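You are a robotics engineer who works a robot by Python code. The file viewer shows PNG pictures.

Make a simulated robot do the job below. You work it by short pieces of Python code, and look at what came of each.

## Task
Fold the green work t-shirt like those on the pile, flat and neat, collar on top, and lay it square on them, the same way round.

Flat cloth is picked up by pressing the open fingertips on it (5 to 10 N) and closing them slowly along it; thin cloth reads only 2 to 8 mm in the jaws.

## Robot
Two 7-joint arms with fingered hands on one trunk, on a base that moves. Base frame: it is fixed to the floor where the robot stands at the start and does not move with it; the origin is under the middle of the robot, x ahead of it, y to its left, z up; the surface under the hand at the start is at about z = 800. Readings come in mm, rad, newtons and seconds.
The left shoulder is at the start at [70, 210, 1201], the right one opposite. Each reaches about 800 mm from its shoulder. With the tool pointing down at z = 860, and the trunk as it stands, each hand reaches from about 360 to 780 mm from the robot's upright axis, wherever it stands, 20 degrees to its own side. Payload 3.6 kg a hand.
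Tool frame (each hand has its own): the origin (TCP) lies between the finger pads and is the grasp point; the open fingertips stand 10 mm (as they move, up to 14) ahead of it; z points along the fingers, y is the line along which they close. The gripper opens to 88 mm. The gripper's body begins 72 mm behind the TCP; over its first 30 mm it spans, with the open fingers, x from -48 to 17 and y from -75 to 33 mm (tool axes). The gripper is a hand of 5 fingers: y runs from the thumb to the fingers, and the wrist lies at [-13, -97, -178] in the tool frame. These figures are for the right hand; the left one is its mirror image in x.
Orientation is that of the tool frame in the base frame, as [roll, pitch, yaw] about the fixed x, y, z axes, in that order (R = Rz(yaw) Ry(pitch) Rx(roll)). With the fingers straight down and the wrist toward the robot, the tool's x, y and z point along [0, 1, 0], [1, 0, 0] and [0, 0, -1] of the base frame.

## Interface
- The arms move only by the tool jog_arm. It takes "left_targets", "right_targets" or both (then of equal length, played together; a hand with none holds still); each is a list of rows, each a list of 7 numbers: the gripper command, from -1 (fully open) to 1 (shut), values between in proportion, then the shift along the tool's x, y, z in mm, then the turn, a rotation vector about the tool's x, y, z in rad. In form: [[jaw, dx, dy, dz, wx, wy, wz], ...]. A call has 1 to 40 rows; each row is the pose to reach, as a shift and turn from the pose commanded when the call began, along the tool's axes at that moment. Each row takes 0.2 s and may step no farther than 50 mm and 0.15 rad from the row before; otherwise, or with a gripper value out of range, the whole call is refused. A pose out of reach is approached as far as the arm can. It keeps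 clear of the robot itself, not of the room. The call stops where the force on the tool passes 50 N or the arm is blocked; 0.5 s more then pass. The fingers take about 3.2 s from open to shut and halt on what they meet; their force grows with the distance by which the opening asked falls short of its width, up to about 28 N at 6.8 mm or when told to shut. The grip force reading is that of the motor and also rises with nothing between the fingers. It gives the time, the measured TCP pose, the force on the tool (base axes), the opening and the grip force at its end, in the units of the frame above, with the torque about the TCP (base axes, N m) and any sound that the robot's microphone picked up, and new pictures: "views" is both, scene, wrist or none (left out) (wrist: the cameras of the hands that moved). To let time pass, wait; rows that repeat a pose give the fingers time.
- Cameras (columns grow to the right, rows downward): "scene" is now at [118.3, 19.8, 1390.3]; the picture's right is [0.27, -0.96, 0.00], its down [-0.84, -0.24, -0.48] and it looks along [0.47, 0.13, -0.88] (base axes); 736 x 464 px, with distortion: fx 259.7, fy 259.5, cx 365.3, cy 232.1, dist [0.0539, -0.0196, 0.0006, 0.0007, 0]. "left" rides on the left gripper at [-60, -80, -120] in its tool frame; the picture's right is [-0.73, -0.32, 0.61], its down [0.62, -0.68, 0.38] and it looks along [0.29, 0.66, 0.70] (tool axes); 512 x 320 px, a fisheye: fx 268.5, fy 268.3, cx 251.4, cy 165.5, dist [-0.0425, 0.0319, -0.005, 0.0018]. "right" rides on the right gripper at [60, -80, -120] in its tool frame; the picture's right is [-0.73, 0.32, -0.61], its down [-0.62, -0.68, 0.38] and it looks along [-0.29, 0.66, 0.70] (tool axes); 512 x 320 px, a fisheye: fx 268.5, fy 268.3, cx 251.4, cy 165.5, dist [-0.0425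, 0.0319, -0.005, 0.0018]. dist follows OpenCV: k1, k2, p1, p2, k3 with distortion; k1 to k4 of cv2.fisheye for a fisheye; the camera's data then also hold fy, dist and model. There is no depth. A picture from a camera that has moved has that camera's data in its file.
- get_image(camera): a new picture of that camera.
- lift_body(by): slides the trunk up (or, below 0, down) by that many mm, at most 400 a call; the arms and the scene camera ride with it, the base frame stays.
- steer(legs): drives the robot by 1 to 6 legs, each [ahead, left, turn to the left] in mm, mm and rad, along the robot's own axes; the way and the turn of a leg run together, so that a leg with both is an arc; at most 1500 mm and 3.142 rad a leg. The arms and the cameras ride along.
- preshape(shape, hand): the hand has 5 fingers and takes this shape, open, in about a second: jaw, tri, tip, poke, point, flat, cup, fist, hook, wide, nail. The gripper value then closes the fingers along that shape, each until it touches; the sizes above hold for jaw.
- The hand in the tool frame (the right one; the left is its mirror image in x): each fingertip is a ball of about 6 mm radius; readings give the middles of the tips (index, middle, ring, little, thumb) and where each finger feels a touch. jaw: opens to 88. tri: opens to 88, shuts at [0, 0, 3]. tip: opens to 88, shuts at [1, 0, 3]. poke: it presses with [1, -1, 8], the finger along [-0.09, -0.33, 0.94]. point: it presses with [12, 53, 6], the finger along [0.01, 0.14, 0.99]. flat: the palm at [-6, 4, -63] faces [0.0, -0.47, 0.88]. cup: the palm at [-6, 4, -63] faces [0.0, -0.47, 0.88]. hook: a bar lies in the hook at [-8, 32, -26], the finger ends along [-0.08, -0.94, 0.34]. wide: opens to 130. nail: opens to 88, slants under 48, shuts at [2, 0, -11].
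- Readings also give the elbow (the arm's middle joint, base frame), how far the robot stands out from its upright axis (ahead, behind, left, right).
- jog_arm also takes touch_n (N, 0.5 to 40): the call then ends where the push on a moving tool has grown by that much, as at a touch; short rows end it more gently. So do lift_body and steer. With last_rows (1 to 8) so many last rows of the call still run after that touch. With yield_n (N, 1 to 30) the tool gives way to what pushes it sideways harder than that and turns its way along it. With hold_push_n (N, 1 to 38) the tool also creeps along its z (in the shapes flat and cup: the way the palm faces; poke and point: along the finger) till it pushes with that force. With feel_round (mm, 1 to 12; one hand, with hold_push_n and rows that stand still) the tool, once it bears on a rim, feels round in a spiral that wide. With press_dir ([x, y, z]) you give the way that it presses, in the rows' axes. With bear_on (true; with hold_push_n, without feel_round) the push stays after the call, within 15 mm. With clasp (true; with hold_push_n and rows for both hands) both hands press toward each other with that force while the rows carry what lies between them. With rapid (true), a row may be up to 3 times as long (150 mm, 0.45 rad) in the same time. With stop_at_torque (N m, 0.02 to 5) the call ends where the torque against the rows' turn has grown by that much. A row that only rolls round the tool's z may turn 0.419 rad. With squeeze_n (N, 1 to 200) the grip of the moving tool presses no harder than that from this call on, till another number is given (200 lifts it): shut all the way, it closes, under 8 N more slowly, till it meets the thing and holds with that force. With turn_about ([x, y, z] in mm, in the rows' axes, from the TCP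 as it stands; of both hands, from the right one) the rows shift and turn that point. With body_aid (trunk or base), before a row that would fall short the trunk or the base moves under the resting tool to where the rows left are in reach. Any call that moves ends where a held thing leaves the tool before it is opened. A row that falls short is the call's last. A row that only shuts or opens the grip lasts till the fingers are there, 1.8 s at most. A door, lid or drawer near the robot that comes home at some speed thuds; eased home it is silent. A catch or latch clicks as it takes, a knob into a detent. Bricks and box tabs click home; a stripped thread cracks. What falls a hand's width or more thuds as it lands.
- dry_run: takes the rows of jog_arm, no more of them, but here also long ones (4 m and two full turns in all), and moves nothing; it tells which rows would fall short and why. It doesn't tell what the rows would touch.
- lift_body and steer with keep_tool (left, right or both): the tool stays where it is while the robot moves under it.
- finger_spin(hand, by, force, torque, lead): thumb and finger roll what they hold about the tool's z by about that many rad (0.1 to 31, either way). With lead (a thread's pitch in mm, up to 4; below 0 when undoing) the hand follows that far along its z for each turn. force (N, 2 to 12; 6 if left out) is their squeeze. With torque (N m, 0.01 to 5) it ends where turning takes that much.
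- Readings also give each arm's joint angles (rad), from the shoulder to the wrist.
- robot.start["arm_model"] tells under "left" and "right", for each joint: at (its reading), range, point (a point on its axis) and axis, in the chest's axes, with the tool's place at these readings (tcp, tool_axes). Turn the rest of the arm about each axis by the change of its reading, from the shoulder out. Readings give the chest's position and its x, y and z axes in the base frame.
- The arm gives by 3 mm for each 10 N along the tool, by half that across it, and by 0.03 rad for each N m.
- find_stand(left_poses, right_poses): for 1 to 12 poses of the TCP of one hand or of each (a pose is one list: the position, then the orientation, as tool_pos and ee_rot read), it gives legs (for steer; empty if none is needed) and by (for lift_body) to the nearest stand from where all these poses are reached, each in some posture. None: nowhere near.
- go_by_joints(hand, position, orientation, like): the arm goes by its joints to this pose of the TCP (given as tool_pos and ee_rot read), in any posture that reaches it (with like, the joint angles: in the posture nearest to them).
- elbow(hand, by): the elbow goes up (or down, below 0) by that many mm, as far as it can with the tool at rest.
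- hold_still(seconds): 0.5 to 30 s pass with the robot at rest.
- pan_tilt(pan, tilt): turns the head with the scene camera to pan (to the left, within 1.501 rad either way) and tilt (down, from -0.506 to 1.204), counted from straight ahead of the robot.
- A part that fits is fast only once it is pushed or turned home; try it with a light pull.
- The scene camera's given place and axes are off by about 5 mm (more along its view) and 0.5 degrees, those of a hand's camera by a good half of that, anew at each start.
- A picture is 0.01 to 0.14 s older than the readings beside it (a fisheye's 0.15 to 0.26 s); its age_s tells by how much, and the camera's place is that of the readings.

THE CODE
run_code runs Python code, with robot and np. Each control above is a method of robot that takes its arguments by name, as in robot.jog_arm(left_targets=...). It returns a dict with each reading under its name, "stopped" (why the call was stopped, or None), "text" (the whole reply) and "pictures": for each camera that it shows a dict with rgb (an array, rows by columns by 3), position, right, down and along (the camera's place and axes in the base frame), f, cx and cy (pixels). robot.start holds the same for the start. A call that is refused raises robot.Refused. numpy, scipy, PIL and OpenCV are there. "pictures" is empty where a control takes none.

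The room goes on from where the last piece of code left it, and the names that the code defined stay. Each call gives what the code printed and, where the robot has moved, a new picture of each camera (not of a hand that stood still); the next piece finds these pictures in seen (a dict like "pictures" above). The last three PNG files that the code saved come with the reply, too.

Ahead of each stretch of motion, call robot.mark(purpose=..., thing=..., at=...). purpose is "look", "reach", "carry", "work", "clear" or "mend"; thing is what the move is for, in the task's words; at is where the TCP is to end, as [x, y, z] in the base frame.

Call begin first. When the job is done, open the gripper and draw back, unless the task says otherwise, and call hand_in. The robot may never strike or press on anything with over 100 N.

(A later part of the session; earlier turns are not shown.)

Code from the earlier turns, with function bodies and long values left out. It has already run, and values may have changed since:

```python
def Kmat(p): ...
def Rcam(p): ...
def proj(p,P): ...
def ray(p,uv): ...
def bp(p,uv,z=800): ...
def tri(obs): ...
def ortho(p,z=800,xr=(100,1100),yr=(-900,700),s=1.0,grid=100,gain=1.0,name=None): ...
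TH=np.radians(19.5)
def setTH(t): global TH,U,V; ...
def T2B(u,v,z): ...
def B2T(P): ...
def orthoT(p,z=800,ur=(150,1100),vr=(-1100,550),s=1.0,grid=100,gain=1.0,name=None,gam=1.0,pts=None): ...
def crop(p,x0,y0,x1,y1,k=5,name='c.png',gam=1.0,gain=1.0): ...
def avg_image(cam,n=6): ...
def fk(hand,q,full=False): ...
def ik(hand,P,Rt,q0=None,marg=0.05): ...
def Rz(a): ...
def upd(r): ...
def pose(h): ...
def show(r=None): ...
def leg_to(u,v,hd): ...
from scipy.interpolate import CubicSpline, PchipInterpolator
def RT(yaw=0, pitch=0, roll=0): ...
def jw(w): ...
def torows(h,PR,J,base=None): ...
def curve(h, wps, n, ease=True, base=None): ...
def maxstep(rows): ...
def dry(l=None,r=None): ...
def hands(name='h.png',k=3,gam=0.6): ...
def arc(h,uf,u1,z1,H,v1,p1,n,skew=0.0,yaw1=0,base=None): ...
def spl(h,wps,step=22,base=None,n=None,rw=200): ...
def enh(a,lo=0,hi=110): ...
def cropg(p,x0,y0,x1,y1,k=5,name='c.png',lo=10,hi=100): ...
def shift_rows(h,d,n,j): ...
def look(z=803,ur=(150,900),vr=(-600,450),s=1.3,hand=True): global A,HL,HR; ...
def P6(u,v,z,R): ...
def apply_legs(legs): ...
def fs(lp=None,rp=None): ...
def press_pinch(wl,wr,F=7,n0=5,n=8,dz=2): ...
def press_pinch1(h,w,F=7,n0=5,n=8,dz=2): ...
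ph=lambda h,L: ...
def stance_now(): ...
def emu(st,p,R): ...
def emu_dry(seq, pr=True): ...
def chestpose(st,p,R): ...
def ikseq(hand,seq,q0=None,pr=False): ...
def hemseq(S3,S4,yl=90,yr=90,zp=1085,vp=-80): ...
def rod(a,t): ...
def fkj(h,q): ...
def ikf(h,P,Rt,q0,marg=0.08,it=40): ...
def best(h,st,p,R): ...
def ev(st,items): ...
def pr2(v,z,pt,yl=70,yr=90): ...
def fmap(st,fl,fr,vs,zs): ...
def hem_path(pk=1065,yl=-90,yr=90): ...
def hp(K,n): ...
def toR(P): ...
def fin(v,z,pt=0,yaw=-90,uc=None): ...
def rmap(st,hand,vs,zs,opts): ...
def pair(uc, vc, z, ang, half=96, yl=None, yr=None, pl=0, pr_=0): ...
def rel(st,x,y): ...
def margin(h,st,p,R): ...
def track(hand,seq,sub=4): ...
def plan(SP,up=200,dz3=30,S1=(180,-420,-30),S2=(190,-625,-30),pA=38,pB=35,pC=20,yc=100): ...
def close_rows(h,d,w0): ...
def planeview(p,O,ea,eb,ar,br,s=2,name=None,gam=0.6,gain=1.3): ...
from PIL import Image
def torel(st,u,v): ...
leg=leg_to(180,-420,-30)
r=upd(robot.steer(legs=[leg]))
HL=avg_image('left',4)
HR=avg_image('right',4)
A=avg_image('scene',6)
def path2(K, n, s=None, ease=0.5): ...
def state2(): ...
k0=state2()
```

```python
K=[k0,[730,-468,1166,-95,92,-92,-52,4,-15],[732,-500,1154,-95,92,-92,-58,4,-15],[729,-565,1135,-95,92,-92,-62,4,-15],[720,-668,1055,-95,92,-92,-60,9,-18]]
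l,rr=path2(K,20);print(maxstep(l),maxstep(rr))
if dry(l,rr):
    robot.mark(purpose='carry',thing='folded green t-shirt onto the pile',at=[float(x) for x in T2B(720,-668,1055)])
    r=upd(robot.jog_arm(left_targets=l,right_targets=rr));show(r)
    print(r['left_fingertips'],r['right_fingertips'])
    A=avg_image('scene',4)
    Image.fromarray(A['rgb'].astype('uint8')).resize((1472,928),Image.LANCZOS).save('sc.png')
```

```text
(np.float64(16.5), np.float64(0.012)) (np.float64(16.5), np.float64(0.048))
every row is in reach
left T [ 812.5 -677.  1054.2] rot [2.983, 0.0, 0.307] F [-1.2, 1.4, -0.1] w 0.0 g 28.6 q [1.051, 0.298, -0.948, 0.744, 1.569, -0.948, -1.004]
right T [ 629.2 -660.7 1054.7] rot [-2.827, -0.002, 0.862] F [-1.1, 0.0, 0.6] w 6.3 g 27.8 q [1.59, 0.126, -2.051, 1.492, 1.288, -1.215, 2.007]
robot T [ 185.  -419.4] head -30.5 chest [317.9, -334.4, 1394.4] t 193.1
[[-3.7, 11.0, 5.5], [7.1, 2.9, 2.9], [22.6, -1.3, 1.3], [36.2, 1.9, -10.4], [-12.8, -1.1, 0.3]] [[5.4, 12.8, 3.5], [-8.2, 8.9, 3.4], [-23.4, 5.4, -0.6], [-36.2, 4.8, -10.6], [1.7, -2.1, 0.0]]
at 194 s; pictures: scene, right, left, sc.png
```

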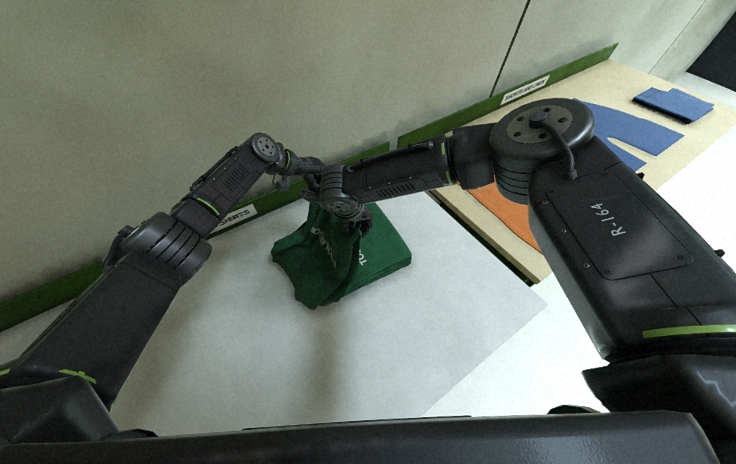

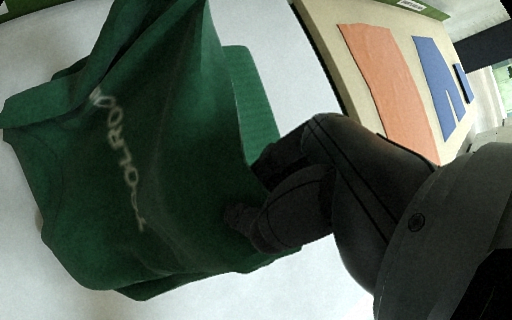

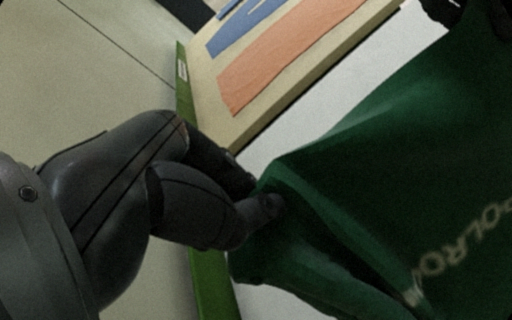

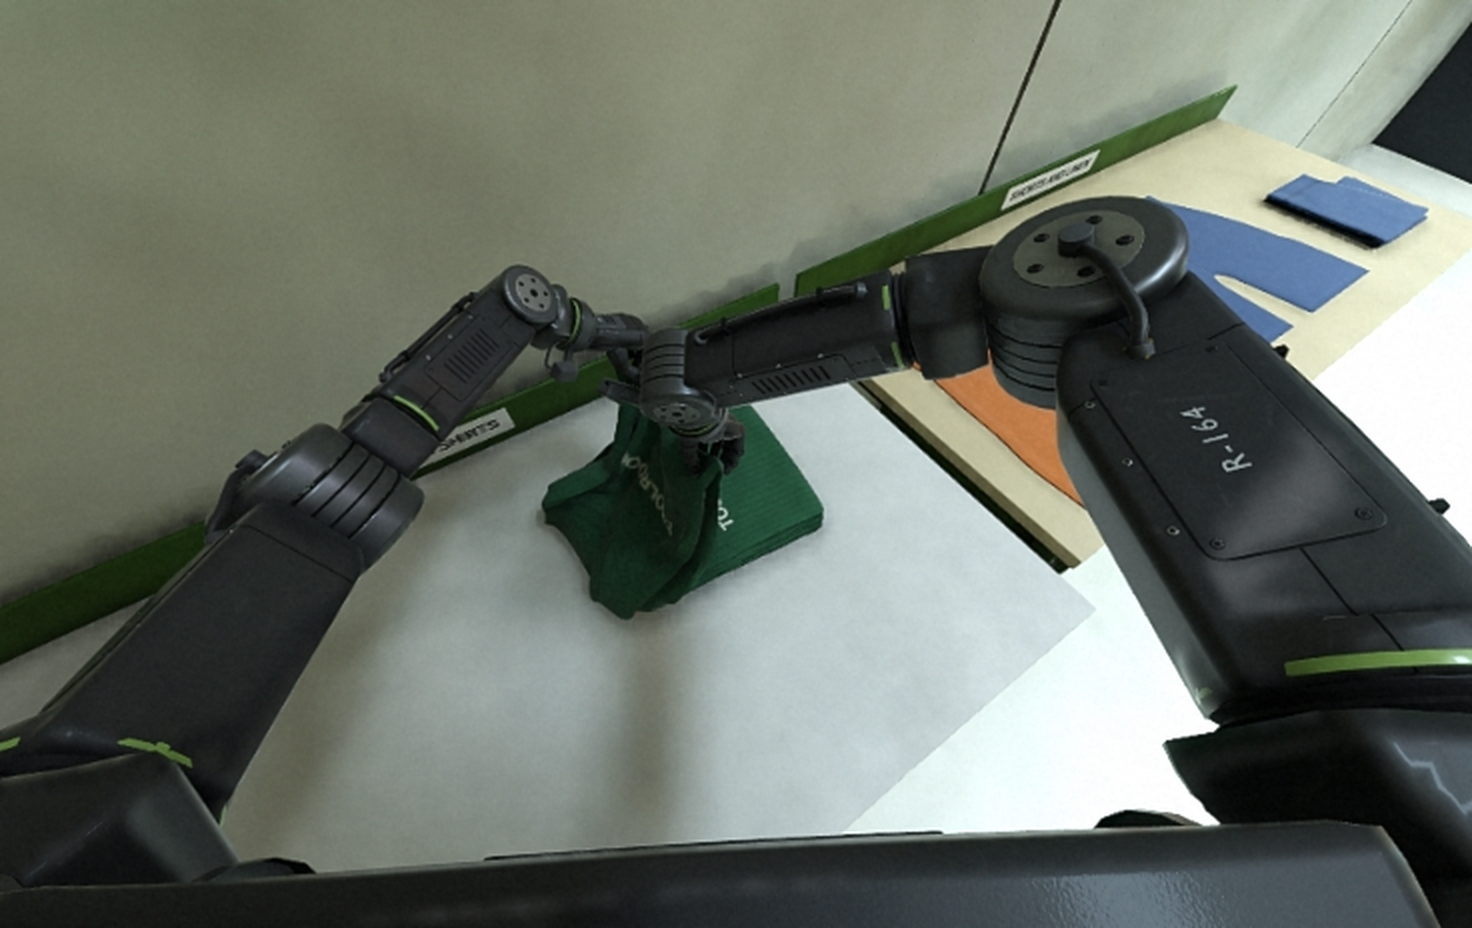

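```python
orthoT(A,z=870,ur=(500,920),vr=(-950,-380),s=2.2,name='o_s.png',gam=0.6)
cropg(A,250,170,430,330,7,'c.png',0,110)
Image.fromarray(np.hstack([cropg(seen['left'],150,0,512,320,2,None,0,110),cropg(seen['right'],0,0,362,320,2,None,0,120)])).save('h.png')
```

```text
at 194 s; pictures: o_s.png, c.png, h.png
```

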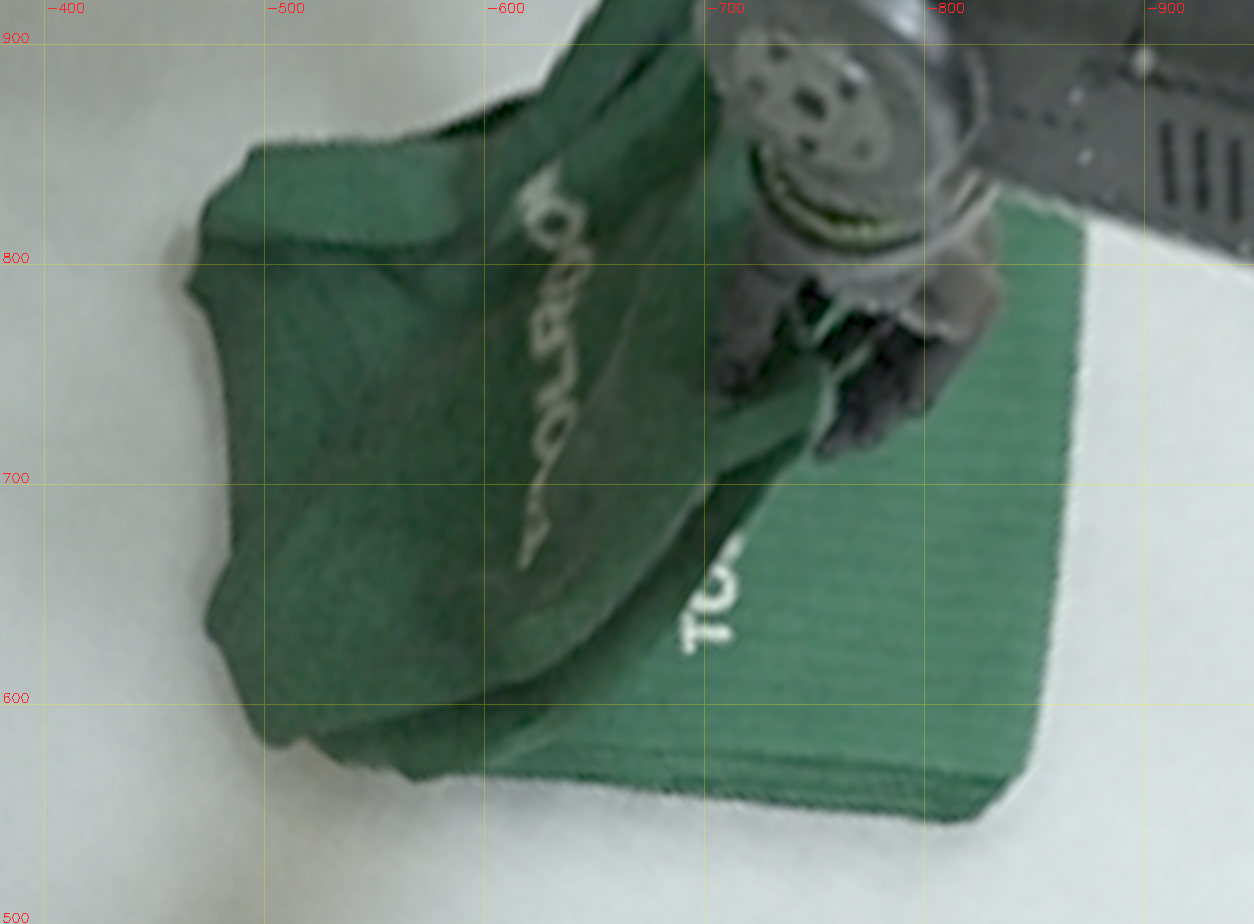

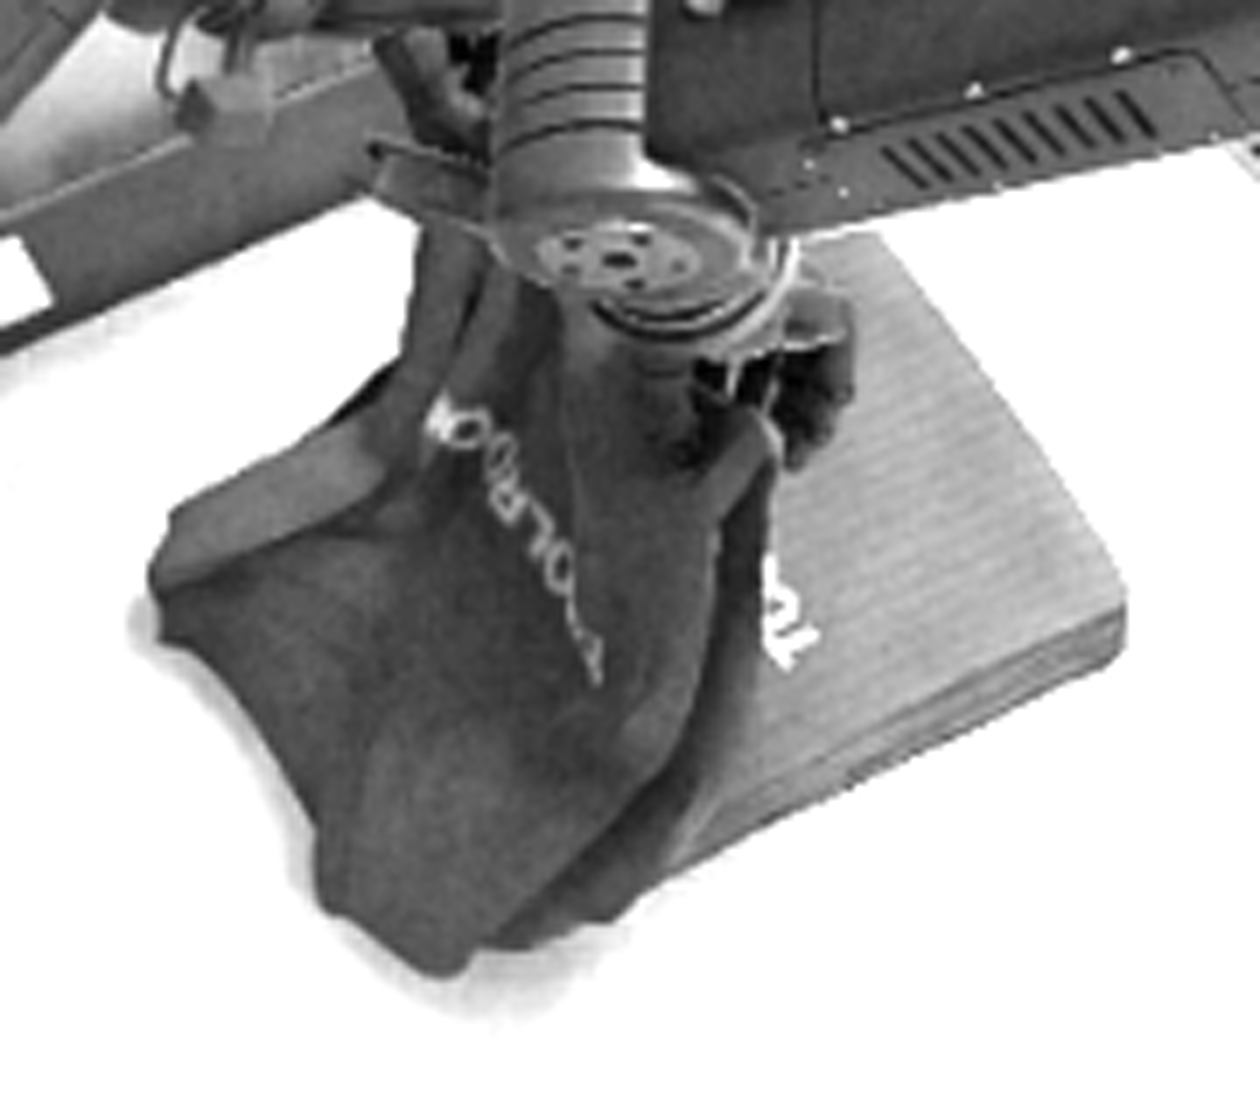

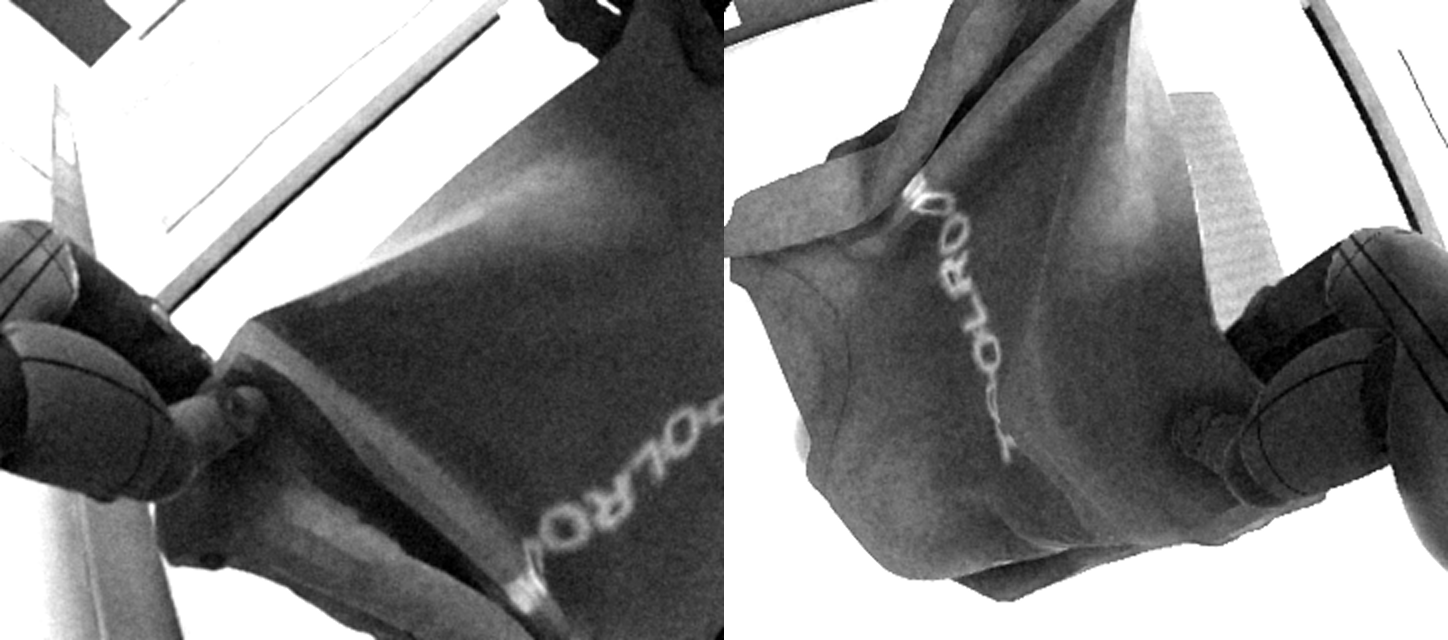

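```python
k0=state2();print(np.round(k0,1), stance_now())
def P_(k): return pair(k[0],k[1],k[2],k[3],half=k[4],yl=k[5],yr=k[6],pl=k[7],pr_=k[8])
st0=stance_now()
for S2 in ((190,-640,-30),(195,-680,-25),(200,-700,-20),(210,-720,-12),(190,-700,-30)):
  for dz in (30,):
    seq=[]
    for f_ in (0.33,0.66,1):
        s_=tuple(np.array(st0[:3])*(1-f_)+np.array(S2)*f_)+(st0[3],);seq.append((s_,)+P_(k0))
    S=S2+(dz,)
    seq+=[(S2+(110,),)+P_(k0),(S,)+P_(k0),(S,)+P_([714,-730,995,-95,94,-100,-80,-5,-22]),(S,)+P_([708,-790,925,-95,95,-103,-92,-20,-30]),(S,)+P_([704,-835,888,-95,95,-104,-95,-32,-35])]
    print(S);emu_dry(seq)
```

```text
[ 720.9 -668.8 1054.4  -95.1   92.   -91.9  -60.1    9.1  -18. ] (np.float64(185.0085165589949), np.float64(-419.4140779714483), np.float64(-30.500789666511807), 194.4000000000001)
(190, -640, -30, 30)
every row is in reach
(195, -680, -25, 30)
right hand would fall short: row 5 (row 5: the arm would meet the robot's body; short by 60.0 mm and 0.0 rad; another posture of the arm reaches the last pose
(200, -700, -20, 30)
every row is in reach
(210, -720, -12, 30)
left hand would fall short: row 8 (row 8: the arm is stretched; short by 3.0 mm and 0.017 rad; the last pose is in reach with the trunk moved by -50.0 mm
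(190, -700, -30, 30)
right hand would fall short: row 3, 4, 5, 6 (row 3: joint 2, 6 at its end (1 is at the shoulder); short by 57.0 mm and 0.0 rad; another posture of the arm reaches the last pose
at 194 s; pictures: scene
```

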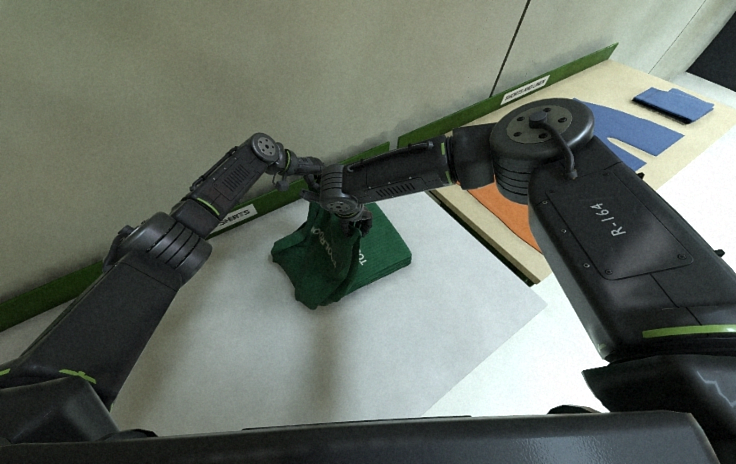

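```python
for S2,dz in (((190,-640,-30),30),((190,-640,-30),0),((192,-650,-28),10)):
    seq=[]
    for f_ in (0.33,0.66,1):
        s_=tuple(np.array(st0[:3])*(1-f_)+np.array(S2)*f_)+(st0[3],);seq.append((s_,)+P_(k0))
    S=S2+(dz,)
    seq+=[(S2+(110,),)+P_(k0),(S,)+P_(k0),(S,)+P_([714,-730,995,-95,94,-100,-80,-5,-22]),(S,)+P_([708,-790,925,-95,95,-103,-92,-22,-32]),(S,)+P_([704,-835,885,-95,95,-104,-95,-42,-42]),(S,)+P_([703,-855,880,-95,95,-104,-95,-45,-45]),(S,)+P_([700,-900,890,-95,95,-100,-95,-42,-42]),(S,)+P_([695,-915,960,-95,95,-90,-85,-25,-30])]
    print(S);emu_dry(seq)
```

```text
(190, -640, -30, 30)
left hand would fall short: row 8, 9, 10, 11 (row 8: the arm is stretched; short by 14.0 mm and 0.087 rad; no clear posture reaches the last pose from here; it does with the base 71.0 mm ahead and -71.0 to the left; it does with the tool turned by [0.157, -0.454, -0.227] rad about the base axes
(190, -640, -30, 0)
left hand would fall short: row 8, 9, 10, 11 (row 8: joint 6 at its end (1 is at the shoulder); short by 7.0 mm and 0.035 rad; no clear posture reaches the last pose from here; it does with the base 100.0 mm ahead and 0.0 to the left; it does with the tool turned by [0.157, -0.454, -0.227] rad about the base axes | right hand would fall short: row 5 (row 5: the arm would meet the robot's body; short by 34.0 mm and 0.0 rad; another posture of the arm reaches the last pose
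(192, -650, -28, 10)
left hand would fall short: row 8, 9, 10, 11 (row 8: joint 6 at its end (1 is at the shoulder); short by 9.0 mm and 0.052 rad; no clear posture reaches the last pose from here; it does with the base 71.0 mm ahead and -71.0 to the left; it does with the tool turned by [0.14, -0.454, -0.227] rad about the base axes | right hand would fall short: row 5 (row 5: the arm would meet the robot's body; short by 3.0 mm and 0.0 rad; another posture of the arm reaches the last pose
at 194 s; pictures: scene
```

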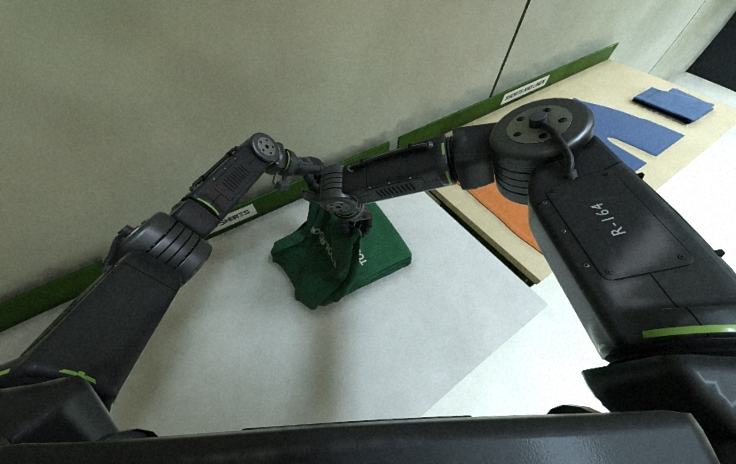

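```python
for S2,dz in (((190,-640,-30),30),((195,-660,-30),40),((200,-700,-20),30),((200,-690,-24),40),((205,-720,-20),40),((210,-740,-15),30),((215,-760,-10),20),((200,-720,-25),50)):
    seq=[]
    for f_ in (0.33,0.66,1):
        s_=tuple(np.array(st0[:3])*(1-f_)+np.array(S2)*f_)+(st0[3],);seq.append((s_,)+P_(k0))
    S=S2+(dz,)
    seq+=[(S2+(110,),)+P_(k0),(S,)+P_(k0),(S,)+P_([714,-730,995,-95,94,-100,-80,-5,-22]),(S,)+P_([708,-790,925,-95,95,-103,-92,-20,-30]),(S,)+P_([704,-835,885,-95,95,-104,-95,-30,-35]),(S,)+P_([703,-858,882,-95,95,-104,-95,-30,-35]),(S,)+P_([700,-880,900,-95,95,-100,-95,-25,-30]),(S,)+P_([695,-880,970,-95,95,-85,-80,-10,-25])]
    print(S,end=' ');t=emu_dry(seq,pr=False);print(' | '.join(x[:150] for x in t.split(' | ')))
```

```text
(190, -640, -30, 30) left hand would fall short: row 9, 10 (row 9: the arm is stretched; short by 15.0 mm and 0.0 rad; another posture of the arm reaches the last pose
(195, -660, -30, 40) right hand would fall short: row 3, 4, 5 (row 3: joint 2, 6 at its end (1 is at the shoulder); short by 12.0 mm and 0.0 rad; another posture of the ar
(200, -700, -20, 30) left hand would fall short: row 9 (row 9: the arm is stretched; short by 5.0 mm and 0.0 rad; another posture of the arm reaches the last pose
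(200, -690, -24, 40) right hand would fall short: row 5 (row 5: the arm would meet the robot's body; short by 61.0 mm and 0.0 rad; another posture of the arm reaches the l
(205, -720, -20, 40) right hand would fall short: row 3, 4, 5 (row 3: joint 2, 6 at its end (1 is at the shoulder); short by 7.0 mm and 0.0 rad; another posture of the arm
(210, -740, -15, 30) right hand would fall short: row 5 (row 5: the arm would meet the robot's body; short by 20.0 mm and 0.0 rad; another posture of the arm reaches the l
(215, -760, -10, 20) every row is in reach
(200, -720, -25, 50) right hand would fall short: row 3, 4, 5, 6 (row 3: joint 2, 6 at its end (1 is at the shoulder); short by 40.0 mm and 0.017 rad; another posture of t
at 194 s; pictures: scene
```

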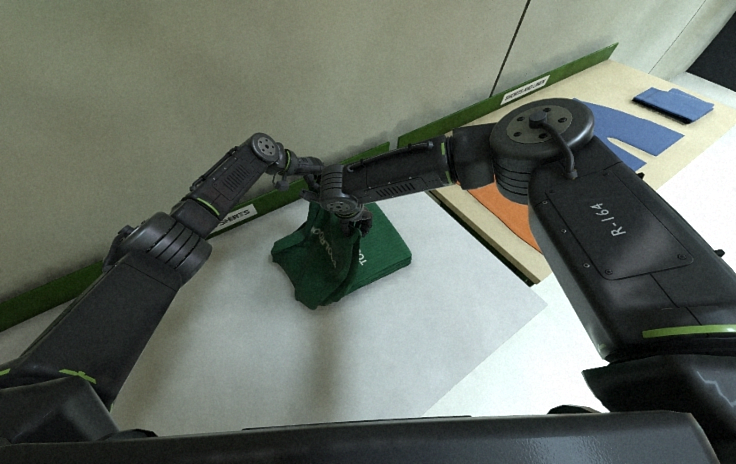

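```python
for S2,dz in (((190,-640,-30),30),((190,-640,-30),15),((200,-660,-25),30),((200,-670,-22),25),((205,-680,-20),25),((205,-680,-20),10),((210,-690,-16),10)):
    seq=[]
    for f_ in (0.33,0.66,1):
        s_=tuple(np.array(st0[:3])*(1-f_)+np.array(S2)*f_)+(st0[3],);seq.append((s_,)+P_(k0))
    S=S2+(dz,)
    seq+=[(S2+(110,),)+P_(k0),(S,)+P_(k0),(S,)+P_([714,-730,995,-95,94,-100,-80,-5,-22]),(S,)+P_([708,-790,925,-95,95,-103,-92,-18,-28]),(S,)+P_([704,-835,885,-95,95,-103,-95,-25,-32]),(S,)+P_([703,-858,882,-95,95,-103,-95,-25,-32]),(S,)+P_([700,-875,900,-95,95,-100,-95,-22,-30]),(S,)+P_([695,-880,970,-95,95,-85,-80,-10,-25])]
    print(S,end=' ');t=emu_dry(seq,pr=False);print(' | '.join(x[:150] for x in t.split(' | ')))
```

```text
(190, -640, -30, 30) every row is in reach
(190, -640, -30, 15) right hand would fall short: row 5 (row 5: the arm would meet the robot's body; short by 18.0 mm and 0.0 rad; another posture of the arm reaches the l
(200, -660, -25, 30) every row is in reach
(200, -670, -22, 25) left hand would fall short: row 9, 10 (row 9: the arm is stretched; short by 8.0 mm and 0.0 rad; another posture of the arm reaches the last pose
(205, -680, -20, 25) left hand would fall short: row 9 (row 9: the arm is stretched; short by 5.0 mm and 0.0 rad; another posture of the arm reaches the last pose
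(205, -680, -20, 10) every row is in reach
(210, -690, -16, 10) left hand would fall short: row 9, 10 (row 9: the arm is stretched; short by 8.0 mm and 0.0 rad; another posture of the arm reaches the last pose
at 194 s; pictures: scene
```

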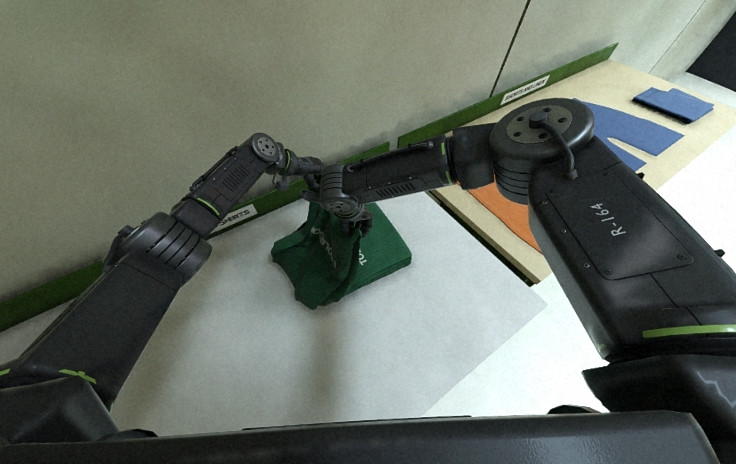

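```python
robot.mark(purpose='carry',thing='folded green t-shirt onto the pile',at=[float(x) for x in T2B(704,-835,885)])
leg=leg_to(199,-658,-25.5);print(leg)
r=upd(robot.steer(legs=[leg],keep_tool='both'));show(r);print(r['text'][:300])
print(np.round(state2(),1),r['left_fingertips'],r['right_fingertips'])
```

```text
[124.40394201116574, -204.1541993642505, 0.0872802448803402]
left T [ 816.4 -674.  1054.2] rot [2.979, -0.002, 0.309] F [-1.0, 0.7, -0.4] w 0.0 g 27.6 q [0.745, 0.829, -0.817, 1.309, 1.742, -1.033, -1.087]
right T [ 632.8 -657.6 1054.5] rot [-2.826, 0.002, 0.864] F [-0.6, -1.0, 0.3] w 6.3 g 28.4 q [1.487, -0.349, -1.977, 1.309, 1.333, -1.41, 2.342]
robot T [ 203.1 -653.4] head -25.5 chest [412.9, -547.5, 1398.9] t 199.5
t: 199.5
left_tool_pos: [994.5, -362.8, 1054.2]
left_ee_rot: [2.979, -0.002, 0.309]
left_contact_force: [-1.0, 0.7, -0.4]
left_wrist_torque: [-0.01, 0.0, -0.06]
left_width: 0.0
left_grip_force: 27.6
left_shape: jaw
left_fingertips: [[-3.7, 11.0, 5.5], [7.1, 2.9, 2.9], [22.6, -1.3, 1.3], [36.2, 1.9, 
[ 724.6 -665.8 1054.4  -95.1   92.2  -91.8  -60.     9.3  -18.1] [[-3.7, 11.0, 5.5], [7.1, 2.9, 2.9], [22.6, -1.3, 1.3], [36.2, 1.9, -10.4], [-12.8, -1.1, 0.3]] [[5.4, 12.8, 3.5], [-8.2, 8.9, 3.4], [-23.4, 5.4, -0.6], [-36.2, 4.8, -10.6], [1.7, -2.1, 0.0]]
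at 200 s; pictures: scene, right, left
```

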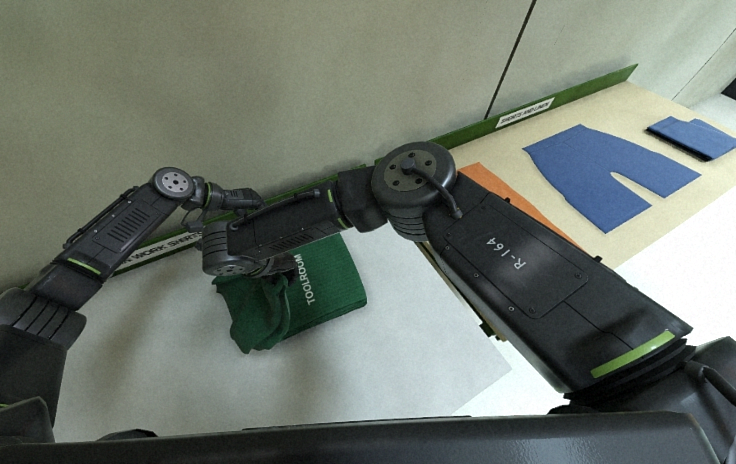

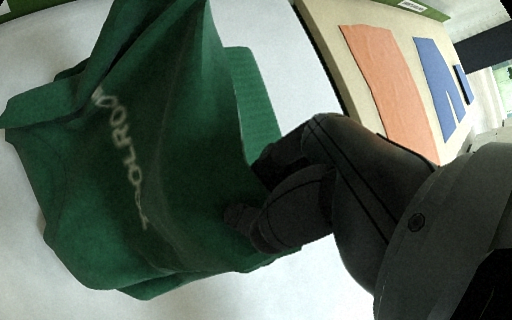

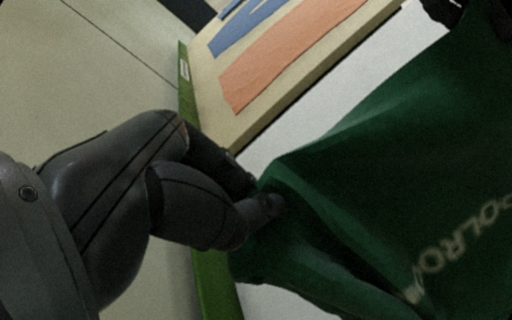

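```python
A=avg_image('scene',6)
cropg(A,195,220,385,370,7,'c.png',0,110)
orthoT(A,z=856,ur=(500,920),vr=(-950,-380),s=2.0,name='o_s.png',gam=0.6)
k0=state2();st0=stance_now()
for dz in (60,45,30,15):
    S=st0[:3]+(dz,)
    seq=[(st0[:3]+(130,),)+P_(k0),(S,)+P_(k0),(S,)+P_([716,-730,995,-95,94,-100,-80,-5,-22]),(S,)+P_([709,-790,925,-95,95,-103,-92,-18,-28]),(S,)+P_([704,-835,885,-95,95,-103,-95,-25,-32]),(S,)+P_([703,-858,882,-95,95,-103,-95,-25,-32]),(S,)+P_([700,-875,900,-95,95,-100,-95,-22,-30]),(S,)+P_([695,-880,970,-95,95,-85,-80,-10,-25])]
    print(dz,end=' ');t=emu_dry(seq,pr=False);print(' | '.join(x[:150] for x in t.split(' | ')))
```

```text
60 left hand would fall short: row 6, 7 (row 6: the arm is stretched; short by 11.0 mm and 0.0 rad; another posture of the arm reaches the last pose
45 left hand would fall short: row 6 (row 6: the arm is stretched; short by 4.0 mm and 0.0 rad; another posture of the arm reaches the last pose
30 every row is in reach
15 every row is in reach
at 201 s; pictures: scene, c.png, o_s.png
```

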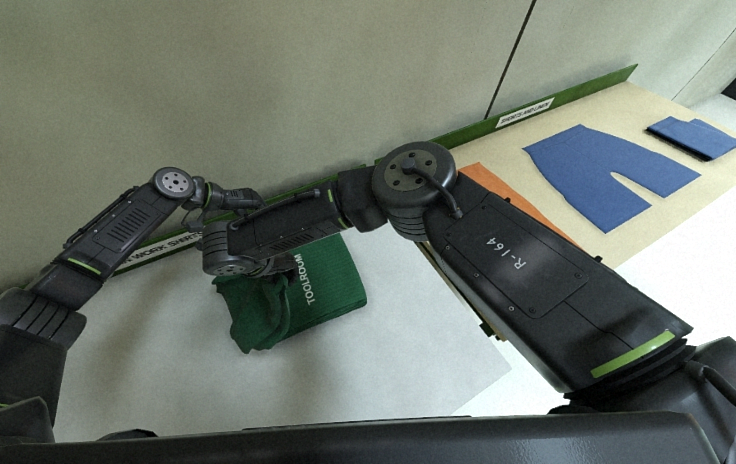

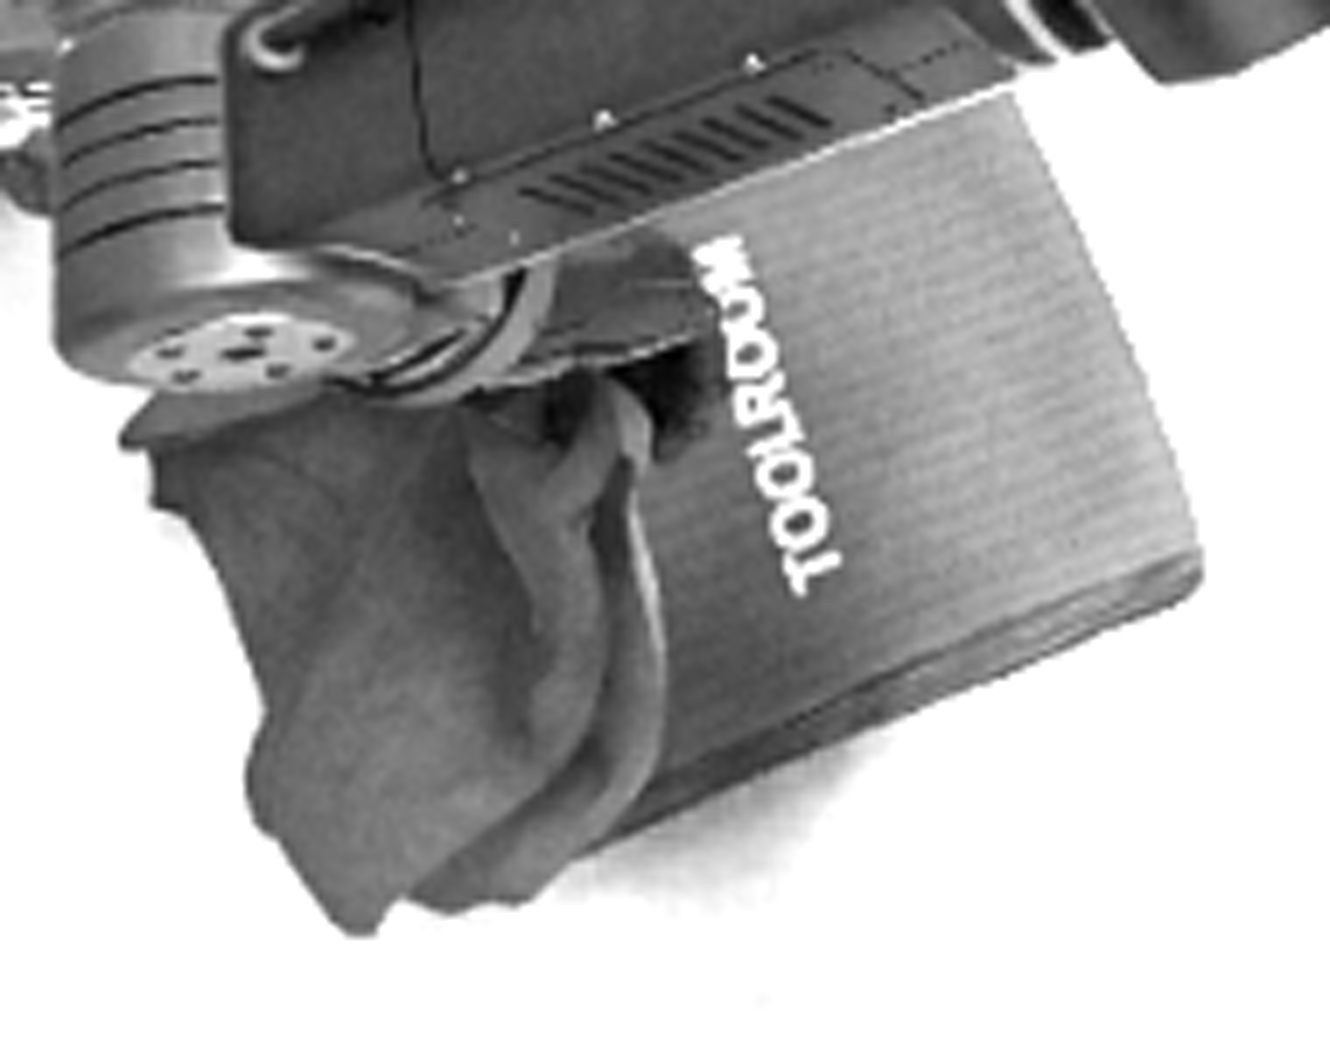

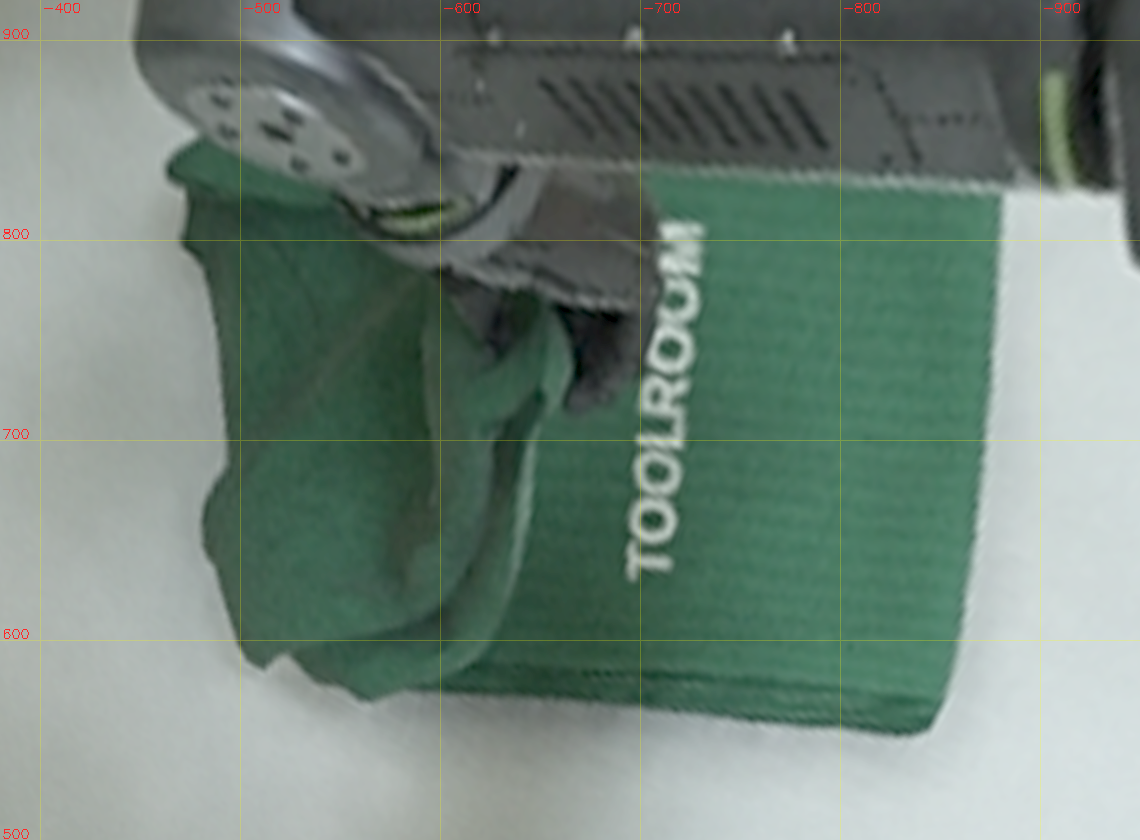

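```python
r=upd(robot.lift_body(by=-174,keep_tool='both'));show(r)
k0=state2();print(np.round(k0,1),r['left_fingertips'],r['right_fingertips'])
K=[k0,[724,-730,1005,-95,93,-101,-82,-4,-22],[714,-785,935,-95,95,-103,-93,-17,-28],[708,-818,897,-95,95,-103,-95,-24,-32]]
l,rr=path2(K,18);print(maxstep(l),maxstep(rr));dry(l,rr)
```

```text
left T [ 815.4 -673.5 1055.2] rot [2.979, -0.003, 0.309] F [-0.8, 0.9, -0.3] w 0.0 g 28.2 q [1.019, 0.935, -0.768, 1.508, 1.765, -1.276, -0.766]
right T [ 632.5 -658.  1056.1] rot [-2.826, 0.0, 0.864] F [-1.0, -0.3, 0.0] w 6.3 g 27.6 q [2.033, -0.319, -1.887, 1.429, 1.829, -1.414, 2.251]
robot T [ 203.  -653.2] head -25.5 chest [411.8, -547.8, 1225.9] t 204.4
[ 724.  -665.8 1055.6  -94.9   91.8  -91.8  -60.     9.3  -18.1] [[-3.7, 11.0, 5.5], [7.1, 2.9, 2.9], [22.6, -1.3, 1.3], [36.2, 1.9, -10.4], [-12.8, -1.1, 0.3]] [[5.4, 12.8, 3.5], [-8.2, 8.9, 3.4], [-23.4, 5.4, -0.6], [-36.2, 4.8, -10.6], [1.7, -2.1, 0.0]]
(np.float64(15.4), np.float64(0.045)) (np.float64(15.5), np.float64(0.062))
every row is in reach
at 205 s; pictures: scene
```

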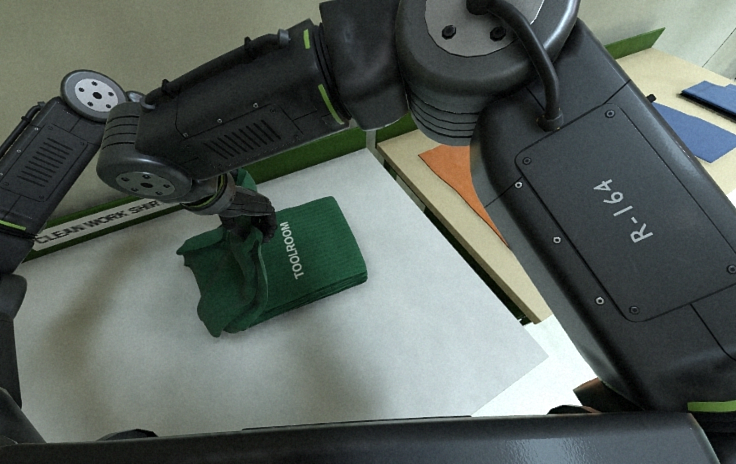

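```python
A2=avg_image('scene',6)
cropg(A2,160,160,380,350,6,'c.png',0,110)
orthoT(A2,z=875,ur=(500,950),vr=(-950,-380),s=2.0,name='o_s.png',gam=0.6)
HR=avg_image('right',4)
orthoT(HR,z=875,ur=(500,950),vr=(-950,-380),s=2.0,name='o_r.png',gam=0.6);
```

```text
at 205 s; pictures: c.png, o_s.png, o_r.png
```

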